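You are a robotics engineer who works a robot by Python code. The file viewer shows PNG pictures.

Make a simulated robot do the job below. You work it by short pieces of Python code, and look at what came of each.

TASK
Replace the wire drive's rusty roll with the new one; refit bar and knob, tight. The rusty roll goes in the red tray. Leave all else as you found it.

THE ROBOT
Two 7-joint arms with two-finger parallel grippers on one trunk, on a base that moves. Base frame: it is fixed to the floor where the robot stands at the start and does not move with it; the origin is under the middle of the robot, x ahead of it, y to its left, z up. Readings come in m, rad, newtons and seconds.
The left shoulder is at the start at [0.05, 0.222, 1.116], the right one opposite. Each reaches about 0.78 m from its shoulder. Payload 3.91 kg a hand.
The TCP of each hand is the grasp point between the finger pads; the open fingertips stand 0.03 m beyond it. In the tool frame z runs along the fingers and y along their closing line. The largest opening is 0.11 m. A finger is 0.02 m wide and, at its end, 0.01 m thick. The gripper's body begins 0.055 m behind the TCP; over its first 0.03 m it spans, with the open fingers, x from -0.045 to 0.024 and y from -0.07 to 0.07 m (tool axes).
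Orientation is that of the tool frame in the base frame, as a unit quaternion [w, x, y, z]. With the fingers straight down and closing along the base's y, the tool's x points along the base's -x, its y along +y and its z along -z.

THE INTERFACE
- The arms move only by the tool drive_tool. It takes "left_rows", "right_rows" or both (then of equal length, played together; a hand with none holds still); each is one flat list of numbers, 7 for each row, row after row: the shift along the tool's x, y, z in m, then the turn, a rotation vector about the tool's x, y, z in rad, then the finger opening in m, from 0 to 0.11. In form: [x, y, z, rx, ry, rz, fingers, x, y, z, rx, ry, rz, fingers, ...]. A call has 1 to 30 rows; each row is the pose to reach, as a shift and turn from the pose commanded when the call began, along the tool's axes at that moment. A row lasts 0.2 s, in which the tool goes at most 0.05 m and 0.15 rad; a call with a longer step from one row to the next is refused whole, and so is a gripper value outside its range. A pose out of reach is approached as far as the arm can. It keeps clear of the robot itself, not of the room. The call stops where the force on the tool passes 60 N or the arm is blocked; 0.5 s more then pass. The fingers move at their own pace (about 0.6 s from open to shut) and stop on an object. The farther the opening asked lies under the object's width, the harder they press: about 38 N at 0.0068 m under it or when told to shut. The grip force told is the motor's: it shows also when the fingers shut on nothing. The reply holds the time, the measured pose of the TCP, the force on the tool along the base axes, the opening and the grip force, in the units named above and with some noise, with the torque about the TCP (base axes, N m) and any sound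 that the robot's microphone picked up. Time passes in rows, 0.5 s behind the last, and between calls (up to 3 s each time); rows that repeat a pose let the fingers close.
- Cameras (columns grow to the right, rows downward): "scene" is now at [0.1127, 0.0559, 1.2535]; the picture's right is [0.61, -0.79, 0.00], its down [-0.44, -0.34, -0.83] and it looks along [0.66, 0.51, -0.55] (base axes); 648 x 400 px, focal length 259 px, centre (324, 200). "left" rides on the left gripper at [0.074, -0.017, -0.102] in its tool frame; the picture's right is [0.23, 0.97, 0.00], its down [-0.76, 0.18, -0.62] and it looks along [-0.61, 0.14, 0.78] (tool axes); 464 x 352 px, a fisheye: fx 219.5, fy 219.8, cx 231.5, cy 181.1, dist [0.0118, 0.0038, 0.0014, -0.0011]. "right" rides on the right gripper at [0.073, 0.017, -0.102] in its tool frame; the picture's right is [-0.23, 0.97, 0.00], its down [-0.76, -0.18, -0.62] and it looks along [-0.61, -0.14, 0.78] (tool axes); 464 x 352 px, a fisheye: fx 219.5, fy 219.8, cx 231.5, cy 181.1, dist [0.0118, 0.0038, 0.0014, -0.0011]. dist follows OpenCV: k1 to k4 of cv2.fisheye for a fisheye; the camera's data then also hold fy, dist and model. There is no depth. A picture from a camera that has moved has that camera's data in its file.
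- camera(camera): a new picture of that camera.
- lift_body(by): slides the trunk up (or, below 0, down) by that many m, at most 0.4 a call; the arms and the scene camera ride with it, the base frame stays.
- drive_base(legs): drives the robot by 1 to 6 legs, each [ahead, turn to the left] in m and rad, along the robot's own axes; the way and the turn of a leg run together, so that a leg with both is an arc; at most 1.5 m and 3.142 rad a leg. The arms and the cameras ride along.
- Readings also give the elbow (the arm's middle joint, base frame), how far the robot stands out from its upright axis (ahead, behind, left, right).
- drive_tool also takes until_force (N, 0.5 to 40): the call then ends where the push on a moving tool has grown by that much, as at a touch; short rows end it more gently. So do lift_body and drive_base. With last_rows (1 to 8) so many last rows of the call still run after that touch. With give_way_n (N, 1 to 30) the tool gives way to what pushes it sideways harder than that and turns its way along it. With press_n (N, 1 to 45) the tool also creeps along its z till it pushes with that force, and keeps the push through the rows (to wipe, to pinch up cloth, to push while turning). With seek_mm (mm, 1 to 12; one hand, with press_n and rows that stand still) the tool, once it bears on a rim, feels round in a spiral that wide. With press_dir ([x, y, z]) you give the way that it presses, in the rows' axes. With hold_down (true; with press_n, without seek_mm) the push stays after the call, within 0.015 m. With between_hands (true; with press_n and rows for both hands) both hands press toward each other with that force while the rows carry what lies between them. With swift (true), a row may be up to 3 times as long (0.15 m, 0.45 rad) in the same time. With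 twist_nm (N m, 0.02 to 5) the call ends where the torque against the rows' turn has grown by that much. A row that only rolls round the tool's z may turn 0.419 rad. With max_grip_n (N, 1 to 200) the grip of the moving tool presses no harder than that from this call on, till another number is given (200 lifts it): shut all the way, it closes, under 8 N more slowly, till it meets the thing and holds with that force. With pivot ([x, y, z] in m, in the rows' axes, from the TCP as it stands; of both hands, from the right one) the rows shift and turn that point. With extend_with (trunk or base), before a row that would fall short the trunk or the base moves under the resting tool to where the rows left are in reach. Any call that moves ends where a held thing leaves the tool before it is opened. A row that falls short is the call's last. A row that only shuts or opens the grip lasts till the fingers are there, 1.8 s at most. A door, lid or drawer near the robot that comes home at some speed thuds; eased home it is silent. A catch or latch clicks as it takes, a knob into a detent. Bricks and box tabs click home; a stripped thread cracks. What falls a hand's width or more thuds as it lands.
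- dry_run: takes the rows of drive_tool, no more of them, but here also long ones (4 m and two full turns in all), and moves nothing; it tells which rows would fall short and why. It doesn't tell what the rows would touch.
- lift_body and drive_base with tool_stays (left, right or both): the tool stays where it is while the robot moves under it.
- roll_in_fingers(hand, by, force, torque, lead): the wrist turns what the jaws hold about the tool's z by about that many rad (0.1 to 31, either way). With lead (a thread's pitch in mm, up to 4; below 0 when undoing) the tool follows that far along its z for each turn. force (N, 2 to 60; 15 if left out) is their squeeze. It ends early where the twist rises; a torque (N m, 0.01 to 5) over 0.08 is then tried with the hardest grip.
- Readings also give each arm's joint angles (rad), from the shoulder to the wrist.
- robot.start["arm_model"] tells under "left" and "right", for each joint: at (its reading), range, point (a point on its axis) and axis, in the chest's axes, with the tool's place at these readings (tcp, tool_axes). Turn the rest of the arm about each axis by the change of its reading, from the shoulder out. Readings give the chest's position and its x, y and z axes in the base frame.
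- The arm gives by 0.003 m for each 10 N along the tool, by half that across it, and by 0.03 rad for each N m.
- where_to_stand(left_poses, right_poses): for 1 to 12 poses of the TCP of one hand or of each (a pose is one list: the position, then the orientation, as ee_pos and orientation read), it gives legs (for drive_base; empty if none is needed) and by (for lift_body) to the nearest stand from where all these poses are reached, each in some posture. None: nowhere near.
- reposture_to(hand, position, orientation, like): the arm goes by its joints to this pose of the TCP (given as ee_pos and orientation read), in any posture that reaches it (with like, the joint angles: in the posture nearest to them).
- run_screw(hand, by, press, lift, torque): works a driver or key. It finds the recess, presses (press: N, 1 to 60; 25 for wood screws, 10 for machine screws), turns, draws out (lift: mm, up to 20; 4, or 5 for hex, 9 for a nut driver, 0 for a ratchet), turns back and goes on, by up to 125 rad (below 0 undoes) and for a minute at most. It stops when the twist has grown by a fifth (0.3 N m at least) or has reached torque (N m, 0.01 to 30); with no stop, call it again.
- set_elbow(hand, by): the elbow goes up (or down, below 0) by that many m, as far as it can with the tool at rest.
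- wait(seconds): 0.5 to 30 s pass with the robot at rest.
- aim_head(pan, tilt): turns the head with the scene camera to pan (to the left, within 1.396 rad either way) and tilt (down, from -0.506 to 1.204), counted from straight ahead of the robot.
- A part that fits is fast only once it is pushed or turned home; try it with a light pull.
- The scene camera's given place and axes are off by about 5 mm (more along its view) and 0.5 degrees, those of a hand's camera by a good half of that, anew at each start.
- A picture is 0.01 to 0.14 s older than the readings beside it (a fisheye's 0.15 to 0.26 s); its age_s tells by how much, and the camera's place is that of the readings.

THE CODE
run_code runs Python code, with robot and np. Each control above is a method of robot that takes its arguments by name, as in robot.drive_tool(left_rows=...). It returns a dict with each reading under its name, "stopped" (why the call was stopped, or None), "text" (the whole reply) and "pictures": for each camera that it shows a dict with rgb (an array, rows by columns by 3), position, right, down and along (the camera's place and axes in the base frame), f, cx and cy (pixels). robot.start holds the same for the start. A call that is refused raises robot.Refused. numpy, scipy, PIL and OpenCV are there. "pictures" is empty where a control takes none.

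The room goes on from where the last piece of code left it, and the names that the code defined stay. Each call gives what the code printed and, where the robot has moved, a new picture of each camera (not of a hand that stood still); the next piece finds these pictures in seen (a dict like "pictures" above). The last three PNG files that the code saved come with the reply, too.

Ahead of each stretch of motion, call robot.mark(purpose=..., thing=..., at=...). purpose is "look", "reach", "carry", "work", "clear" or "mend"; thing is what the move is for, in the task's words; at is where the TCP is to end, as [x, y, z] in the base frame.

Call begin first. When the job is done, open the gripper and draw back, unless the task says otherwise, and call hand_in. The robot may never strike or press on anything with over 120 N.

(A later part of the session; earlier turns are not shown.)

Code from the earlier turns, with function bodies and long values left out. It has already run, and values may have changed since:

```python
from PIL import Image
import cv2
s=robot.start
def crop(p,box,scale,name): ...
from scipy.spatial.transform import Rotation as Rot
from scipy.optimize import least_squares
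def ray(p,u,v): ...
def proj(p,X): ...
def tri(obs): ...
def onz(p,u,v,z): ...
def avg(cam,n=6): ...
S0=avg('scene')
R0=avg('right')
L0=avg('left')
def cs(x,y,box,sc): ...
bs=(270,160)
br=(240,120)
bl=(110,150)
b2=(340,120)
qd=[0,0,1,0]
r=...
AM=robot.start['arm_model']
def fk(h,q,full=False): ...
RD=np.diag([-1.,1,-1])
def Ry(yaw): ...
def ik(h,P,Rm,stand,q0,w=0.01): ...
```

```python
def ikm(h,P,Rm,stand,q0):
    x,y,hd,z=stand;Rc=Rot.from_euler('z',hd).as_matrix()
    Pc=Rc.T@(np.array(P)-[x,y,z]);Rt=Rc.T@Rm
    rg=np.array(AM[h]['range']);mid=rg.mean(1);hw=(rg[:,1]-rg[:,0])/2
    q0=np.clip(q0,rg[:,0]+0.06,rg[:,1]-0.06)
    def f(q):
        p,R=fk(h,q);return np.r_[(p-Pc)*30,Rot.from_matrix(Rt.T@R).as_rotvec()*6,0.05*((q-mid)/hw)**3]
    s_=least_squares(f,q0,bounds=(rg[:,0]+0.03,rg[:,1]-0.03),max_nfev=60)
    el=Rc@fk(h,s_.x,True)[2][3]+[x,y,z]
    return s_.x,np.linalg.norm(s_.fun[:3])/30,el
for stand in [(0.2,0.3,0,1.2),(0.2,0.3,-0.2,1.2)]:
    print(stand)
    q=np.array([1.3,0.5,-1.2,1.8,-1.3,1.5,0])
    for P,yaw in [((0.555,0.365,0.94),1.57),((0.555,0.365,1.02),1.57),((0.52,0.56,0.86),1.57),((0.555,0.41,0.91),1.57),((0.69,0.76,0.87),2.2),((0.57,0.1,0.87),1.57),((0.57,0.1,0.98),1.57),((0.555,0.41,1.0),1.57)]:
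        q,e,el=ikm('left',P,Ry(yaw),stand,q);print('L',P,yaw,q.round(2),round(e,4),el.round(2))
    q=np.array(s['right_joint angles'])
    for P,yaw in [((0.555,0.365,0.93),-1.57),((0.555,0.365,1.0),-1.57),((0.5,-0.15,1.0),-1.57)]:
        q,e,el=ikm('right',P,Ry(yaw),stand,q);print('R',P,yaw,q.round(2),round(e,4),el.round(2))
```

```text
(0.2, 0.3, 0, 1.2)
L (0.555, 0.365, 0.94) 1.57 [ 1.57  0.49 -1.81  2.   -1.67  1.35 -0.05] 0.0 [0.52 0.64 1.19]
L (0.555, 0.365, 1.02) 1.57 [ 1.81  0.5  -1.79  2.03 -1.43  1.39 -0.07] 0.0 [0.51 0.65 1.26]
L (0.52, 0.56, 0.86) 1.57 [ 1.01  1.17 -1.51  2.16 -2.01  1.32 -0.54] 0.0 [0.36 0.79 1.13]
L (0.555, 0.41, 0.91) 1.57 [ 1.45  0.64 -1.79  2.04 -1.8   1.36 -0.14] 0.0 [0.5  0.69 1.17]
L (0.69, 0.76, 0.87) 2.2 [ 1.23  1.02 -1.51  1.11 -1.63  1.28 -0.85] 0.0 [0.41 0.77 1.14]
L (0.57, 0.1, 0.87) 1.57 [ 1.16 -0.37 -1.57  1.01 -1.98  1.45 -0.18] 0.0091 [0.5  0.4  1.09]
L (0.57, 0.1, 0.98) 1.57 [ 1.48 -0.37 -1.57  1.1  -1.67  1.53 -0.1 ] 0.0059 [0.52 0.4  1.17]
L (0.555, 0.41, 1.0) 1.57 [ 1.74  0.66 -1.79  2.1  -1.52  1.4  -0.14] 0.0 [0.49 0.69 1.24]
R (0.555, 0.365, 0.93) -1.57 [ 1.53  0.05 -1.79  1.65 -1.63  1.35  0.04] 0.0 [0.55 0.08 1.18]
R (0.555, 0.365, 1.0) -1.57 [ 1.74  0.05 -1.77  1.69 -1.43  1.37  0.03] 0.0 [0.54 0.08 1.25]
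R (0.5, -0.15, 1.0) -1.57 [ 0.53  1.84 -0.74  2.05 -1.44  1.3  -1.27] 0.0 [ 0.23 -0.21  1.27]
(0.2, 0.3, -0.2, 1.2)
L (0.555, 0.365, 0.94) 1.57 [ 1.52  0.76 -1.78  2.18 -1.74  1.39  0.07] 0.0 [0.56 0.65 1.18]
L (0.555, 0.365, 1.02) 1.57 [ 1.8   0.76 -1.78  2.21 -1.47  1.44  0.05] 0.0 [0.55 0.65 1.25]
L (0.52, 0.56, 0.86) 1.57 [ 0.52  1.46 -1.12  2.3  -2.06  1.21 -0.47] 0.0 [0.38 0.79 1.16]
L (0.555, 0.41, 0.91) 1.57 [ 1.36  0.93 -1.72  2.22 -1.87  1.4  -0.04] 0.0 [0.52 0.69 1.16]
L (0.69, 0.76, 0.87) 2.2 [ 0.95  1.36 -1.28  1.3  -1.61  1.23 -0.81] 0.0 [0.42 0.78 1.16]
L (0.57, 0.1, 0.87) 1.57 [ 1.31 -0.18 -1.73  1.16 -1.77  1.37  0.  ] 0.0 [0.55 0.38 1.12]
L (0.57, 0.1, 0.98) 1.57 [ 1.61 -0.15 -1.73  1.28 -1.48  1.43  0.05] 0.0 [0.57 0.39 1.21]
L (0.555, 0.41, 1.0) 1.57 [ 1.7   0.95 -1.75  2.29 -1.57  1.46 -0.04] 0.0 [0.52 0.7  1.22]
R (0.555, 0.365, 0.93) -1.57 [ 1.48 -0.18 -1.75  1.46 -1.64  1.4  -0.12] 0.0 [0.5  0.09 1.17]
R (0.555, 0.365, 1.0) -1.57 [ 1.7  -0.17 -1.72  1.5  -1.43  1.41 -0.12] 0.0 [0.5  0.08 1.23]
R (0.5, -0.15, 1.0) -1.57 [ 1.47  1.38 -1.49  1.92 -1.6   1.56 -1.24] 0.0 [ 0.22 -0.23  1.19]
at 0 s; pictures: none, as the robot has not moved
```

```python
for stand in [(0.18,0.27,-0.12,1.116)]:
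    print(stand)
    q=np.array([1.3,0.5,-1.2,1.8,-1.3,1.5,0])
    for P,yaw in [((0.555,0.365,0.94),1.57),((0.555,0.365,1.02),1.57),((0.52,0.56,0.86),1.57),((0.555,0.41,0.91),1.57),((0.69,0.77,0.87),1.57),((0.69,0.77,0.96),1.57),((0.58,0.1,0.87),1.57),((0.58,0.1,0.98),1.57),((0.555,0.41,1.0),1.57)]:
        q,e,el=ikm('left',P,Ry(yaw),stand,q);print('L',P,yaw,q.round(2),round(e,4),el.round(2))
    q=np.array(s['right_joint angles'])
    for P,yaw in [((0.555,0.365,0.93),-1.57),((0.555,0.365,1.0),-1.57),((0.5,-0.15,1.0),-1.57),((0.52,0.05,1.04),-1.57)]:
        q,e,el=ikm('right',P,Ry(yaw),stand,q);print('R',P,yaw,q.round(2),round(e,4),el.round(2))
q0=np.array(s['left_joint angles']);q1,_,_=ikm('left',(0.555,0.365,1.02),Ry(1.57),stand,np.array([1.3,0.5,-1.2,1.8,-1.3,1.5,0]))
for t in np.linspace(0,1,9):
    p,R=fk('left',q0+(q1-q0)*t);print(p,R[:,2])
```

```text
(0.18, 0.27, -0.12, 1.116)
L (0.555, 0.365, 0.94) 1.57 [ 1.8   0.76 -1.78  2.12 -1.45  1.44 -0.12] 0.0 [0.5  0.65 1.16]
L (0.555, 0.365, 1.02) 1.57 [ 2.03  0.74 -1.77  2.06 -1.21  1.52 -0.18] 0.0 [0.49 0.65 1.22]
L (0.52, 0.56, 0.86) 1.57 [ 0.96  1.49 -1.2   2.28 -1.76  1.42 -0.66] 0.0 [0.33 0.77 1.1 ]
L (0.555, 0.41, 0.91) 1.57 [ 1.67  0.93 -1.75  2.17 -1.57  1.46 -0.21] 0.0 [0.48 0.69 1.13]
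L (0.69, 0.77, 0.87) 1.57 [ 1.4   1.23 -1.52  1.09 -1.57  1.44 -1.6 ] 0.0 [0.4  0.74 1.1 ]
L (0.69, 0.77, 0.96) 1.57 [ 1.71  1.24 -1.65  1.1  -1.55  1.64 -1.59] 0.0 [0.4  0.74 1.13]
L (0.58, 0.1, 0.87) 1.57 [ 1.54 -0.16 -1.72  1.2  -1.55  1.42 -0.08] 0.0 [0.54 0.38 1.1 ]
L (0.58, 0.1, 0.98) 1.57 [ 1.83 -0.16 -1.72  1.2  -1.27  1.49 -0.12] 0.0 [0.53 0.38 1.19]
L (0.555, 0.41, 1.0) 1.57 [ 1.98  0.91 -1.76  2.14 -1.29  1.55 -0.25] 0.0 [0.46 0.68 1.19]
R (0.555, 0.365, 0.93) -1.57 [ 1.72 -0.19 -1.72  1.38 -1.39  1.43 -0.14] 0.0 [0.5  0.08 1.16]
R (0.555, 0.365, 1.0) -1.57 [ 1.92 -0.19 -1.69  1.35 -1.19  1.47 -0.19] 0.0 [0.48 0.09 1.21]
R (0.5, -0.15, 1.0) -1.57 [ 1.81  1.4  -1.58  1.95 -1.45  1.76 -1.13] 0.0 [ 0.24 -0.25  1.13]
R (0.52, 0.05, 1.04) -1.57 [ 2.09  0.86 -1.77  2.06 -1.18  1.59 -0.52] 0.0 [ 0.36 -0.19  1.22]
[ 0.2744  0.2958 -0.0299] [ 0.0013 -0.0011 -1.    ]
[ 0.2802  0.3103 -0.0425] [ 0.0351 -0.16   -0.9865]
[ 0.2916  0.3054 -0.059 ] [ 0.0505 -0.3096 -0.9495]
[ 0.3077  0.2822 -0.0732] [ 0.0347 -0.4242 -0.9049]
[ 0.3239  0.2454 -0.0817] [-0.01   -0.4822 -0.876 ]
[ 0.3359  0.2031 -0.0857] [-0.0636 -0.4689 -0.8809]
[ 0.3429  0.1652 -0.0888] [-0.095  -0.379  -0.9205]
[ 0.3491  0.1413 -0.0933] [-0.0768 -0.2176 -0.973 ]
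[ 0.3609  0.1392 -0.096 ] [-0. -0. -1.]
at 0 s; pictures: none, as the robot has not moved
```

```python
robot.mark(purpose="reach",thing="wire drive",at=[0.49,0.53,1.086])
r=robot.drive_base(legs=[[0,0.983],[0.3245,0],[0,-1.103]])
print(r['text'])
robot.mark(purpose="look",thing="wire drive",at=[0.49,0.53,1.086])
r=robot.aim_head(pan=0.45,tilt=0.8)
print(r['text']);st=r
```

```text
time: 7.5
left_ee_pos: [0.4892, 0.5306, 1.086]
left_orientation: [0.0, 0.062, 0.998, 0.0]
left_wrist_force: [-0.3, -0.1, 0.1]
left_wrist_torque: [-0.03, 0.04, 0.01]
left_opening: 0.1097
left_grip_force: 0.0
left_joint angles: [0.0, 1.962, 0.492, 2.264, -0.958, 1.663, -2.321]
left_elbow: [0.3074, 0.7517, 1.2389]
right_ee_pos: [0.5212, 0.2603, 1.051]
right_orientation: [0.001, 0.063, 0.998, 0.0]
right_wrist_force: [0.3, 0.1, 1.0]
right_wrist_torque: [0.0, -0.04, 0.0]
right_opening: 0.11
right_grip_force: 0.0
right_joint angles: [1.752, 0.159, -1.34, 1.758, -1.342, 1.785, -1.496]
right_elbow: [0.4894, -0.0181, 1.1741]
trunk travel left (down, up): [-0.358, 0.124]
robot x, y, heading: [0.1799, 0.2712, -0.123]
stands out: [0.402, 0.293, 0.566, 0.303]
chest position: [0.1794, 0.2702, 1.1161]
chest axes: [[0.9923, -0.1236, 0.0001], [0.1236, 0.9923, -0.0001], [-0.0001, 0.0002, 1.0]]
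head pan, tilt: [0.656, 0.588]
time: 8.6
left_ee_pos: [0.4893, 0.5303, 1.086]
left_orientation: [0.0, 0.063, 0.998, -0.001]
left_wrist_force: [-0.2, 0.2, 0.1]
left_wrist_torque: [0.01, 0.03, -0.02]
left_opening: 0.1097
left_grip_force: 0.1
left_joint angles: [0.0, 1.962, 0.492, 2.264, -0.958, 1.663, -2.321]
left_elbow: [0.3094, 0.7504, 1.2404]
right_ee_pos: [0.5212, 0.2601, 1.051]
right_orientation: [0.001, 0.063, 0.998, 0.0]
right_wrist_force: [0.1, 0.4, -0.4]
right_wrist_torque: [-0.01, -0.01, -0.04]
right_opening: 0.11
right_grip_force: 0.1
right_joint angles: [1.752, 0.159, -1.34, 1.758, -1.34, 1.787, -1.496]
right_elbow: [0.4894, -0.0181, 1.1741]
trunk travel left (down, up): [-0.358, 0.124]
robot x, y, heading: [0.1799, 0.2712, -0.123]
stands out: [0.402, 0.293, 0.566, 0.303]
chest position: [0.1794, 0.27, 1.1161]
chest axes: [[0.9923, -0.1239, 0.0], [0.1239, 0.9923, 0.0], [0.0, 0.0, 1.0]]
head pan, tilt: [0.452, 0.799]
at 9 s; pictures: scene, right, left
```

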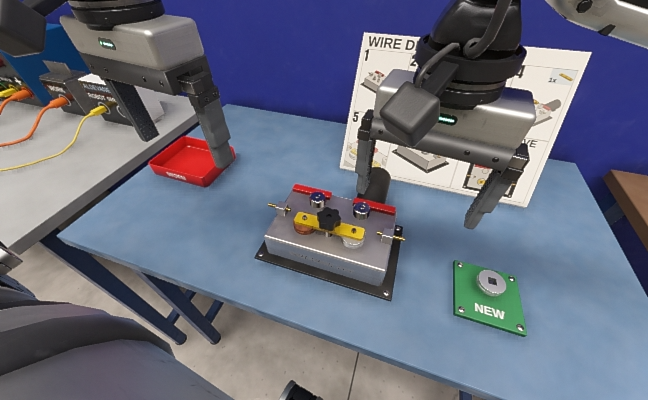

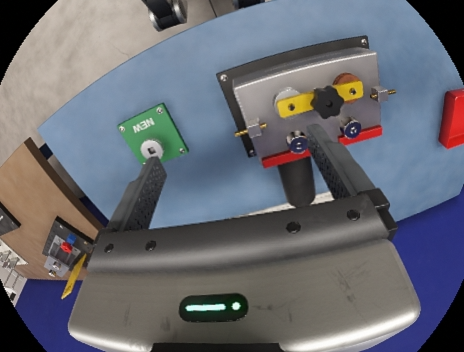

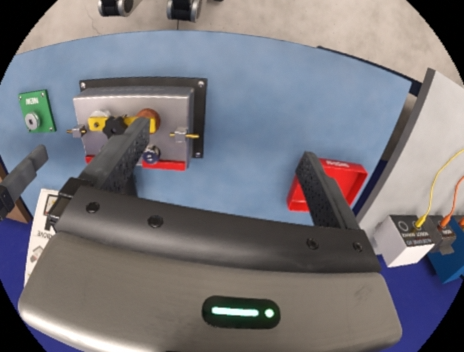

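```python
S1=avg('scene');R1=avg('right');L1=avg('left')
crop(S1,(250,175,415,305),7,'a.png')
crop(R1,(210,25,405,175),6,'b.png')
crop(L1,(65,70,215,180),8,'c.png')
```

```text
at 9 s; pictures: a.png, b.png, c.png
```

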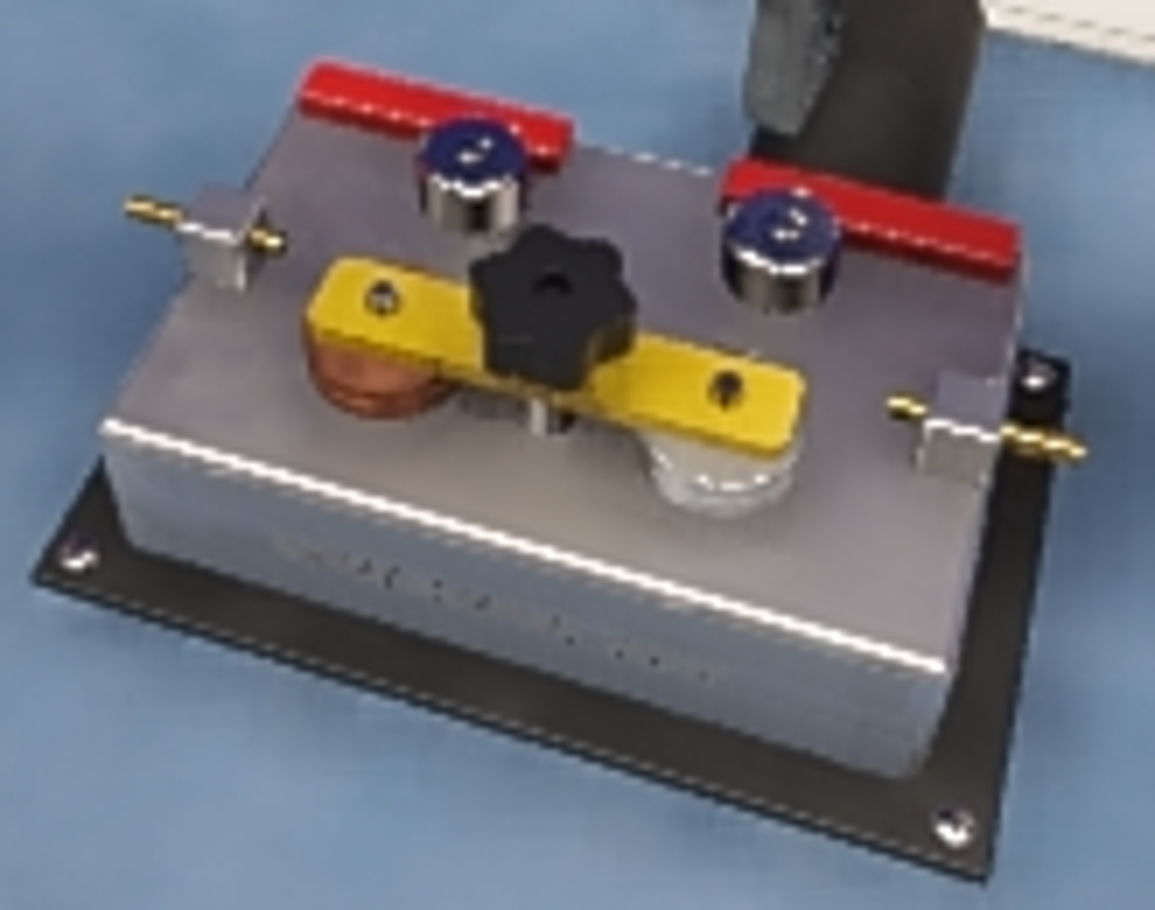

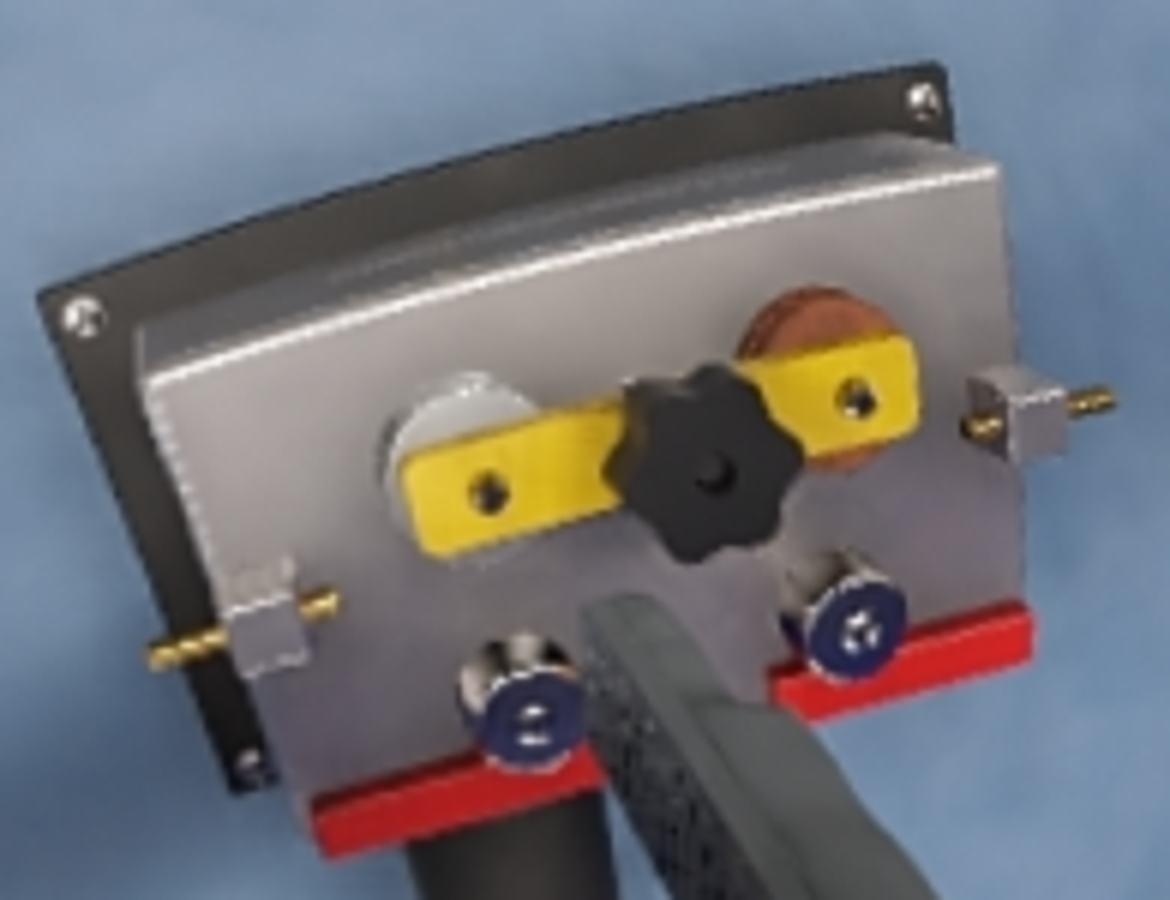

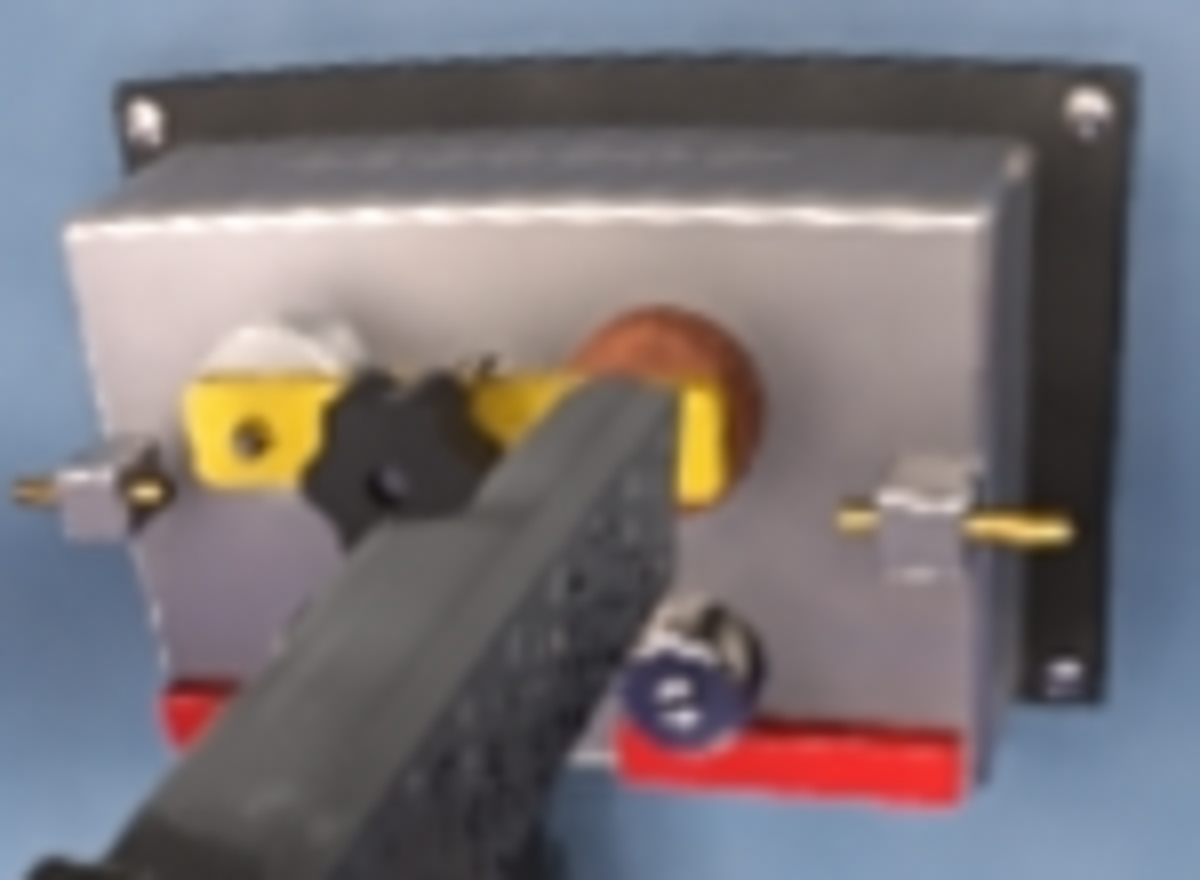

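```python
V={'S0':S0,'R0':R0,'L0':L0,'S1':S1,'R1':R1,'L1':L1}
OBS=[]
def ob(v,box,sc,sig=0.5,**kw):
    for n,(x,y) in kw.items(): OBS.append((v,n,*cs(x,y,box,sc),sig))
ob('S0',bs,6,new=(1010,575),gFR=(1070,771),gFL=(831,655),gBR=(1140,620),sFR=(534,537),hR=(452,241),hL=(289,176),knob=(368,166),cFR=(529,407),sBR=(698,356),pFR=(543,562))
ob('R0',br,5,new=(253,388),gFR=(128,273),gFL=(338,233),gBR=(151,424),gBL=(339,390),sFR=(601,160),hR=(829,347),hL=(975,309),knob=(932,358))
ob('R0',b2,9,sFL=(893,167),cFL=(978,316),cFR=(338,455))
ob('L0',bl,6,sFR=(458,183),sFL=(1055,290),cFL=(1042,398),cFR=(468,308),gFL=(155,152))
ob('S1',(250,175),7,sFR=(954,827),sFL=(79,554),sBR=(1036,374),hL=(382,297),hR=(727,387),knob=(551,286),cFL=(105,427),cFR=(944,667),pFR=(988,878),pFL=(31,576),prL=(475,151),prR=(789,224),tL=(126,206),tR=(1086,451))
ob('R1',(210,25),6,sFR=(84,317),sFL=(923,102),sBR=(253,766),hL=(857,399),hR=(489,492),knob=(716,473),cFL=(997,169),cFR=(150,383),pFR=(38,296),pFL=(945,65),prL=(860,629),prR=(535,722),tL=(1114,398),tR=(149,658))
ob('L1',(65,70),8,sFR=(144,120),sFL=(1088,110),hR=(251,438),knob=(388,486),cFL=(988,216),cFR=(67,233),pFR=(115,87),pFL=(1139,70),prL=(678,703),tL=(1073,529),tR=(14,491))
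def corr(p,e):
    q=dict(p);M=np.stack([p['right'],p['down'],p['along']],1)
    q['position']=np.array(p['position'])+M@e[:3]
    M2=M@Rot.from_rotvec(e[3:6]).as_matrix()
    q['right'],q['down'],q['along']=M2.T
    return q
def BA(verbose=True):
    global PT,CE,VE
    names=sorted({o[1] for o in OBS if sum(1 for k in OBS if k[1]==o[1])>1});vs=sorted({o[0] for o in OBS})
    X0=np.array([tri([(V[o[0]],o[2],o[3]) for o in OBS if o[1]==n])[0] for n in names])
    sg={'S':np.array([.005,.005,.008,.009,.009,.009]),'L':np.array([.003,.003,.004,.005,.005,.005])};sg['R']=sg['L']
    sv=np.array([.0003]*3+[.001]*3)
    G={v:[o for o in OBS if o[0]==v and o[1] in names] for v in vs}
    IDX={v:[names.index(o[1]) for o in G[v]] for v in vs};UV={v:np.array([o[2:4] for o in G[v]]) for v in vs};SG={v:np.array([o[4] for o in G[v]])[:,None] for v in vs}
    def un(x):
        return x[18+6*len(vs):].reshape(-1,3),{c:x[6*i:6*i+6] for i,c in enumerate('SLR')},{v:x[18+6*i:24+6*i] for i,v in enumerate(vs)}
    def f(x):
        X,ce,ve=un(x);res=[]
        for v in vs: res.append(((proj(corr(V[v],ce[v[0]]+ve[v]),X[IDX[v]])-UV[v])/SG[v]).ravel())
        for c in 'SLR':res.append(ce[c]/sg[c])
        for v in vs:res.append(ve[v]/sv)
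        P=dict(zip(names,X))
        for grp in SAMEZ:
            g=[n for n in grp if n in P]
            if len(g)>1:
                z=np.array([P[n][2] for n in g]);res.append((z-z.mean())/0.0002)
        for fn in EXTRA: res.append(np.atleast_1d(fn(P,ce)))
        return np.concatenate(res)
    so=least_squares(f,np.r_[np.zeros(18+6*len(vs)),X0.ravel()],x_scale=0.001,loss='soft_l1',f_scale=2)
    X,CE,VE=un(so.x);PT=dict(zip(names,X))
    sd=np.sqrt(np.diag(np.linalg.inv(so.jac.T@so.jac)));SD=un(sd)
    if verbose:
        for i,n in enumerate(names):print(n,PT[n],SD[0][i])
        print(CE)
        for v in vs:
            e=proj(corr(V[v],CE[v[0]]+VE[v]),X[IDX[v]])-UV[v];k=np.argmax(np.linalg.norm(e,axis=1));print(v,'rms',np.sqrt((e**2).mean()).round(2),G[v][k][1],e[k].round(1))
SAMEZ=[['sFR','sFL','sBR','sBL'],['hL','hR'],['cFL','cFR'],['pFL','pFR'],['prL','prR'],['tL','tR'],['gFR','gFL','gBR','gBL']];EXTRA=[]
BA()
def C(v): return corr(V[v],CE[v[0]]+VE.get(v,0))
crop(S1,(445,250,535,340),10,'a.png')
crop(R1,(110,95,200,175),10,'b.png')
crop(L1,(10,80,70,140),12,'c.png')
```

```text
cFL [0.5146 0.4696 0.8736] [0.0022 0.0022 0.0028]
cFR [0.5157 0.264  0.8736] [0.0021 0.0021 0.0028]
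gBR [0.5984 0.0541 0.826 ] [0.0036 0.0021 0.0037]
gFL [0.5149 0.1365 0.826 ] [0.0029 0.0021 0.0036]
gFR [0.5163 0.0549 0.826 ] [0.003  0.0021 0.0037]
hL [0.5512 0.4087 0.9042] [0.0021 0.0022 0.0029]
hR [0.5512 0.3245 0.9042] [0.0021 0.0021 0.0028]
knob [0.5512 0.3667 0.9239] [0.0021 0.0021 0.0028]
new [0.5596 0.095  0.8549] [0.015  0.0028 0.0145]
pFL [0.4967 0.4918 0.8203] [0.0023 0.0023 0.0029]
pFR [0.4969 0.2419 0.8203] [0.0022 0.0022 0.0029]
prL [0.613  0.4085 0.895 ] [0.0023 0.0021 0.0031]
prR [0.6133 0.3239 0.895 ] [0.0023 0.0021 0.0031]
sBR [0.6466 0.2507 0.8221] [0.0023 0.0022 0.0028]
sFL [0.5057 0.4819 0.8221] [0.0022 0.0023 0.0028]
sFR [0.5057 0.251  0.822 ] [0.0021 0.0021 0.0028]
tL [0.5712 0.4901 0.8884] [0.0022 0.0022 0.003 ]
tR [0.5718 0.2433 0.8884] [0.0022 0.0021 0.003 ]
{'S': array([ 0.0028,  0.0003, -0.0016, -0.0102,  0.0024,  0.0012]), 'L': array([ 0.002 ,  0.0005,  0.0016, -0.0012,  0.0029,  0.0001]), 'R': array([-0.0013, -0.001 , -0.0059,  0.0016,  0.0003, -0.0033])}
L0 rms 0.14 sFL [ 0.3 -0.2]
L1 rms 0.19 cFR [ 0.2 -0.4]
R0 rms 0.15 sFL [-0.1  0.3]
R1 rms 0.17 prL [-0.1  0.3]
S0 rms 0.16 hL [-0.3 -0.2]
S1 rms 0.18 prL [-0.3 -0.2]
at 9 s; pictures: a.png, b.png, c.png
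```

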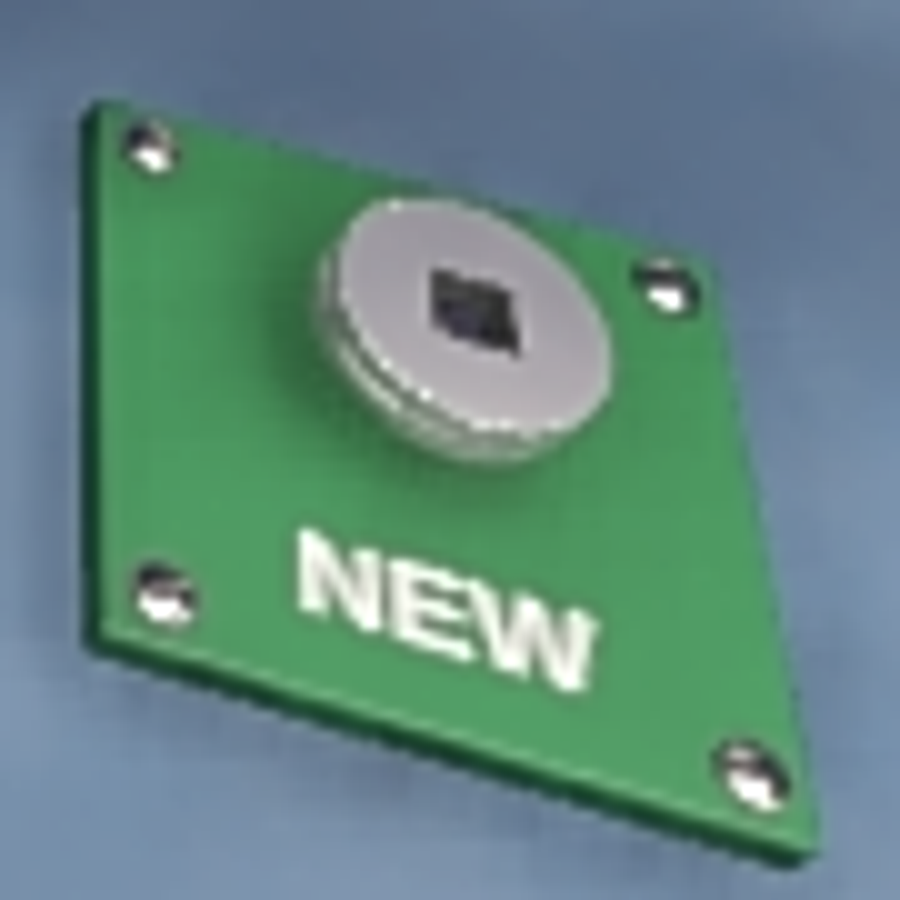

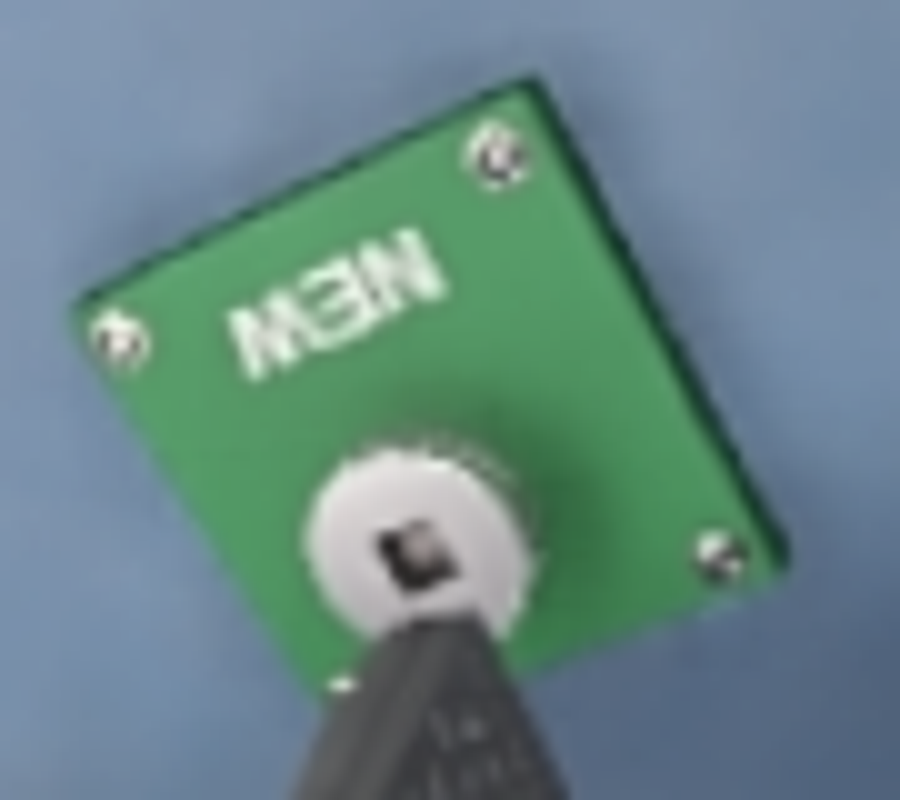

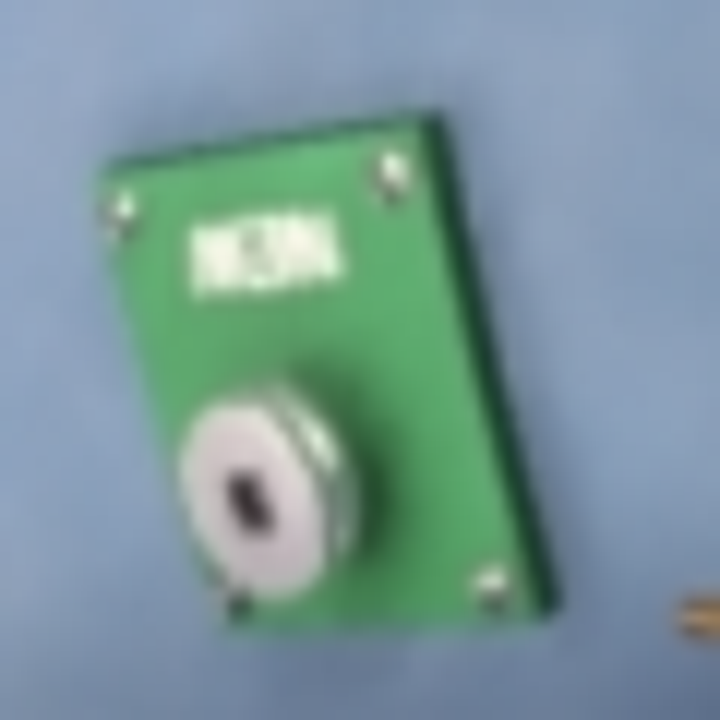

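```python
ob('S1',(445,250),10,gBL=(150,149),gBR=(666,286),gFL=(164,595),gFR=(752,774),new=(474,313))
ob('R1',(110,95),10,gFL=(498,155),gFR=(119,341),gBL=(721,556),new=(416,554))
ob('L1',(10,80),12,gFL=(390,175),gFR=(120,213),gBL=(493,586),new=(250,501))
BA()
def top(p,cx,cy,z,half=0.03,n=900,name=None,grid=0.01):
    # up=+x, right=-y
    g=np.linspace(half,-half,n);X,Y=np.meshgrid(cx+g,cy+g,indexing='ij')
    uv=proj(p,np.stack([X,Y,np.full_like(X,z)],-1)).astype(np.float32)
    im=cv2.remap(p['rgb'],uv[...,0],uv[...,1],cv2.INTER_CUBIC)
    if grid:
        o=im.copy()
        for k in np.arange(-int(half/grid),int(half/grid)+1):
            c=int(round((n-1)/2*(1+k*grid/half)));col=(0,255,0) if k else (255,0,0)
            cv2.line(o,(c,0),(c,n),col,1);cv2.line(o,(0,c),(n,c),col,1)
        im=cv2.addWeighted(im,.6,o,.4,0)
    if name:Image.fromarray(im).save(name)
    return im
k=PT['knob']
Image.fromarray(np.hstack([top(C(v),*k,n=600) for v in('S1','R1')])).save('a.png')
Image.fromarray(np.hstack([top(C(v),k[0],k[1],PT['hL'][2],half=0.08,n=640) for v in('S1','R1')])).save('b.png')
Image.fromarray(np.hstack([top(C(v),*PT['new'],n=600) for v in('S1','R1')])).save('c.png')
```

```text
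cFL [0.5142 0.4699 0.8745] [0.0021 0.0023 0.0027]
cFR [0.5152 0.2643 0.8745] [0.002  0.0021 0.0027]
gBL [0.5965 0.1373 0.8273] [0.0021 0.0021 0.0027]
gBR [0.5969 0.0548 0.8273] [0.0022 0.0021 0.0027]
gFL [0.5143 0.1369 0.8273] [0.0021 0.0021 0.0027]
gFR [0.5146 0.055  0.8274] [0.0021 0.0021 0.0027]
hL [0.5507 0.4089 0.9051] [0.0021 0.0022 0.0028]
hR [0.5506 0.3247 0.9051] [0.002  0.0021 0.0027]
knob [0.5506 0.3669 0.9247] [0.002  0.0021 0.0027]
new [0.5672 0.0964 0.8473] [0.0021 0.0021 0.0028]
pFL [0.4962 0.4921 0.8214] [0.0022 0.0024 0.0028]
pFR [0.4964 0.2424 0.8214] [0.0021 0.0022 0.0028]
prL [0.6124 0.4087 0.896 ] [0.0022 0.0022 0.003 ]
prR [0.6126 0.3242 0.896 ] [0.0023 0.0021 0.003 ]
sBR [0.6459 0.2513 0.8231] [0.0022 0.0022 0.0027]
sFL [0.5052 0.4821 0.8231] [0.0022 0.0023 0.0027]
sFR [0.5051 0.2514 0.8231] [0.0021 0.0021 0.0027]
tL [0.5706 0.4903 0.8895] [0.0022 0.0023 0.0028]
tR [0.5711 0.2437 0.8896] [0.0021 0.0022 0.0028]
{'S': array([ 0.0035,  0.0009, -0.0021, -0.0083,  0.0002,  0.0012]), 'L': array([ 0.0031,  0.0007,  0.0006, -0.0013,  0.0012, -0.    ]), 'R': array([-0.0016, -0.001 , -0.0063,  0.0022,  0.0019, -0.0025])}
L0 rms 0.16 sFL [ 0.3 -0.1]
L1 rms 0.19 cFR [ 0.3 -0.4]
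R0 rms 0.15 sFL [-0.1  0.3]
R1 rms 0.16 prL [-0.1  0.4]
S0 rms 0.2 gFR [0.3 0.3]
S1 rms 0.16 tL [ 0.  -0.3]
at 9 s; pictures: a.png, b.png, c.png
```

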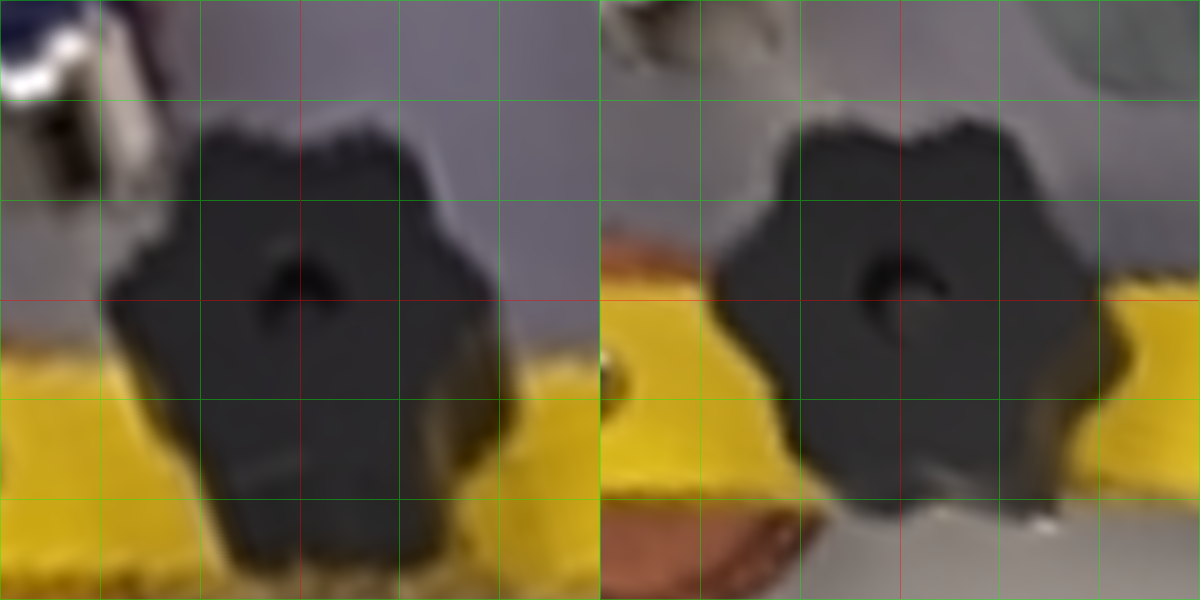

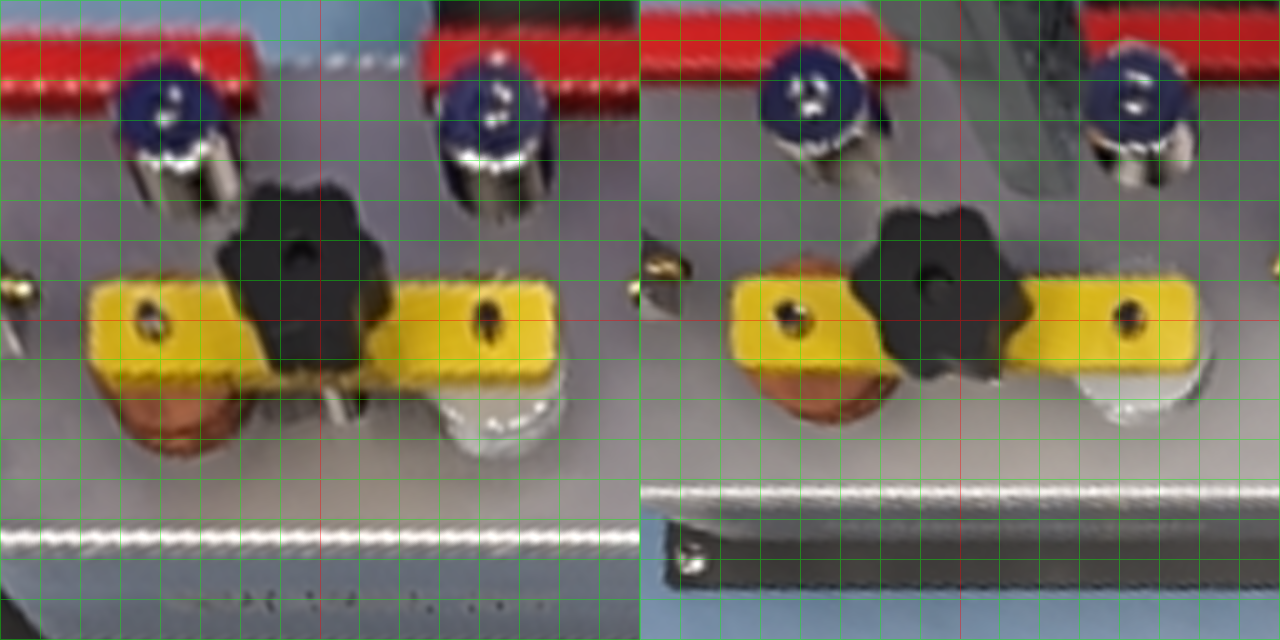

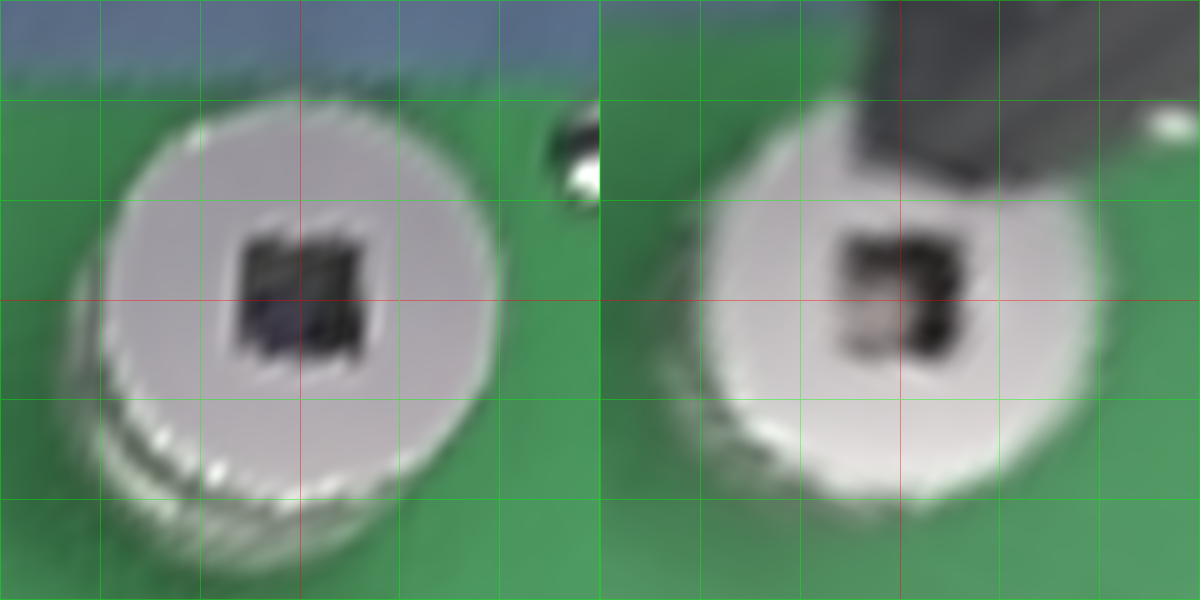

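```python
from scipy.interpolate import CubicSpline
def q2R(q): return Rot.from_quat([q[1],q[2],q[3],q[0]]).as_matrix()
def R2q(R):
    q=Rot.from_matrix(R).as_quat();return [q[3],q[0],q[1],q[2]]
def state(n=4):
    rs=[robot.camera(camera='scene') for _ in range(n)]
    return rs
print([k for k in robot.camera(camera='left')])
def pose(h,r=None):
    r=r or st;return np.array(r[h+'_ee_pos']),q2R(r[h+'_orientation'])
def yawof(R): return np.arctan2(-R[1,0],-R[0,0])
def mkrows(P0,R0_,o0,wps,Rt,o1,step=0.035,rstep=0.12,blend=0.03,rot_span=(0,1),op_span=(0,1),nmin=2):
    pts=[np.array(P0,float)]+[np.array(w,float) for w in wps];path=[pts[0]]
    for i in range(1,len(pts)-1):
        a,b,c=pts[i-1:i+2];d=min(blend,np.linalg.norm(b-a)/2,np.linalg.norm(c-b)/2)
        A=b+(a-b)/np.linalg.norm(a-b)*d;B=b+(c-b)/np.linalg.norm(c-b)*d
        path+=[(1-t)**2*A+2*t*(1-t)*b+t*t*B for t in np.linspace(0,1,10)]
    path=np.array(path+[pts[-1]]);L=np.r_[0,np.cumsum(np.linalg.norm(np.diff(path,axis=0),axis=1))]
    rv=Rot.from_matrix(R0_.T@Rt).as_rotvec()
    n=max(nmin,int(np.ceil(1.25*max(L[-1]/step,np.linalg.norm(rv)/(rot_span[1]-rot_span[0])/rstep))))
    rows=[]
    for i in range(1,n+1):
        t=i/n;a=0.2;u=t*t/(2*a*(1-a)) if t<a else (1-(1-t)**2/(2*a*(1-a)) if t>1-a else (t-a/2)/(1-a))
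        P=np.array([np.interp(u*L[-1],L,path[:,j]) for j in range(3)])
        fr=np.clip((u-rot_span[0])/(rot_span[1]-rot_span[0]),0,1);fo=np.clip((u-op_span[0])/(op_span[1]-op_span[0]),0,1)
        rows.append(np.r_[R0_.T@(P-P0),rv*fr,o0+(o1-o0)*fo])
    return np.array(rows)
OP={'left':0.11,'right':0.11}
def show(r,h):
    print('stopped:',r['stopped'])
    for l in r['text'].split('\n'):
        o='right' if h=='left' else 'left'
        if not l.startswith((o+'_','trunk','robot x','stands','chest axes','head')):print('  ',l)
def move(h,wps,yaw,op=None,opts={},**kw):
    global st
    P,R=pose(h);op=OP[h] if op is None else op
    rows=mkrows(P,R,OP[h],wps,R if yaw is None else (Ry(yaw) if np.isscalar(yaw) else yaw),op,**kw)
    st=robot.drive_tool(**{h+'_rows':rows.ravel().tolist()},**opts);OP[h]=op;show(st,h);return st
robot.mark(purpose="reach",thing="bar (wait beside the wire drive)",at=[0.52,0.06,1.02])
move('right',[(0.52,0.06,1.02)],-np.pi/2,0.05,rstep=0.14)
S2=avg('scene');crop(S2,(335,20,600,215),4.5,'a.png')
```

```text
['stopped', 'text', 'taken', 'pictures']
stopped: None
   time: 11.7
   right_ee_pos: [0.5199, 0.0581, 1.0193]
   right_orientation: [-0.001, 0.708, 0.707, 0.002]
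   right_wrist_force: [-0.5, -0.3, -0.7]
   right_wrist_torque: [-0.01, 0.01, 0.02]
   right_opening: 0.0511
   right_grip_force: 0.1
   right_joint angles: [1.852, 0.852, -1.56, 2.079, -1.299, 1.672, -0.454]
   right_elbow: [0.3784, -0.1882, 1.1748]
   right joints allow a turn about the tool's z of: [3.491, -2.618]
   chest position: [0.1795, 0.27, 1.1161]
at 12 s; pictures: scene, right, a.png
```

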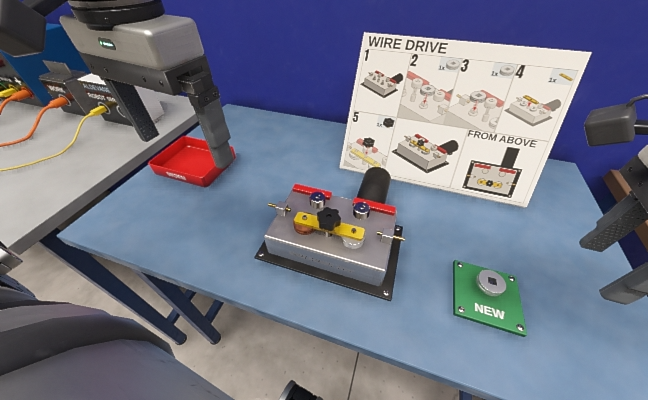

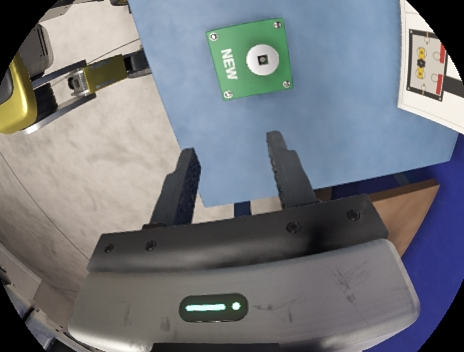

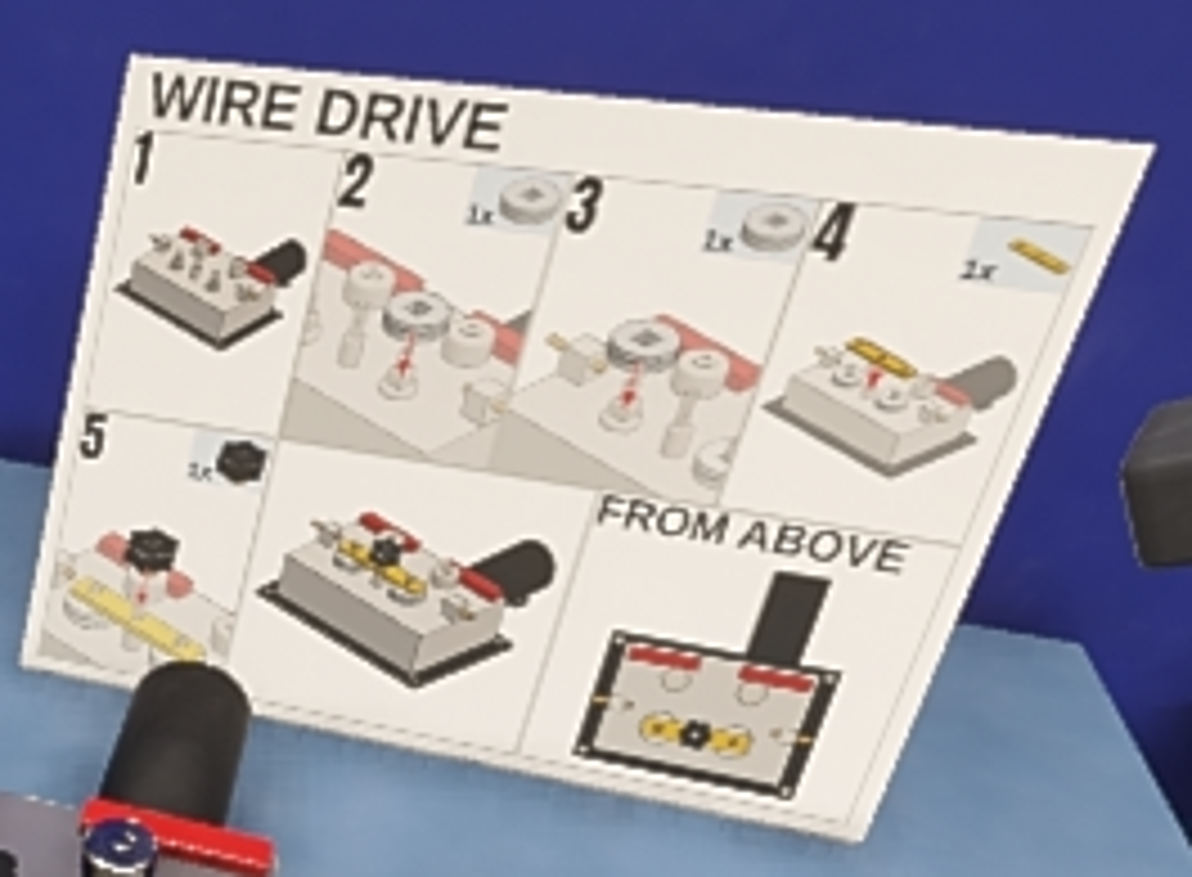

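```python
R2=avg('right');V['R2']=R2
stand=(0.1795,0.27,-0.124,1.116)
q1,e,_=ikm('left',(0.5506,0.3669,1.0),Ry(np.pi/2),stand,np.array([1.8,0.7,-1.6,2.0,-1.3,1.5,0]));print(q1,e)
robot.mark(purpose="reach",thing="knob",at=[0.5506,0.3669,0.94])
st=robot.reposture_to(hand='left',position=[0.5506,0.3669,1.0],orientation=R2q(Ry(np.pi/2)),like=q1.tolist());show(st,'left')
L2=avg('left');V['L2']=L2
crop(L2,(60,0,360,230),4,'a.png');crop(R2,(195,10,305,110),9,'b.png')
```

```text
[ 1.9813  0.7653 -1.7675  2.1047 -1.2711  1.5035 -0.147 ] 3.742590077254616e-06
stopped: None
   time: 15.9
   left_ee_pos: [0.5514, 0.3661, 0.9992]
   left_orientation: [-0.001, 0.708, -0.706, 0.001]
   left_wrist_force: [0.8, 0.6, 0.2]
   left_wrist_torque: [0.0, 0.0, -0.03]
   left_opening: 0.1097
   left_grip_force: 0.0
   left_joint angles: [1.929, 0.771, -1.709, 2.108, -1.297, 1.538, -0.131]
   left_elbow: [0.4922, 0.6505, 1.1913]
   chest position: [0.1795, 0.2701, 1.1163]
at 16 s; pictures: scene, left, a.png, b.png
```

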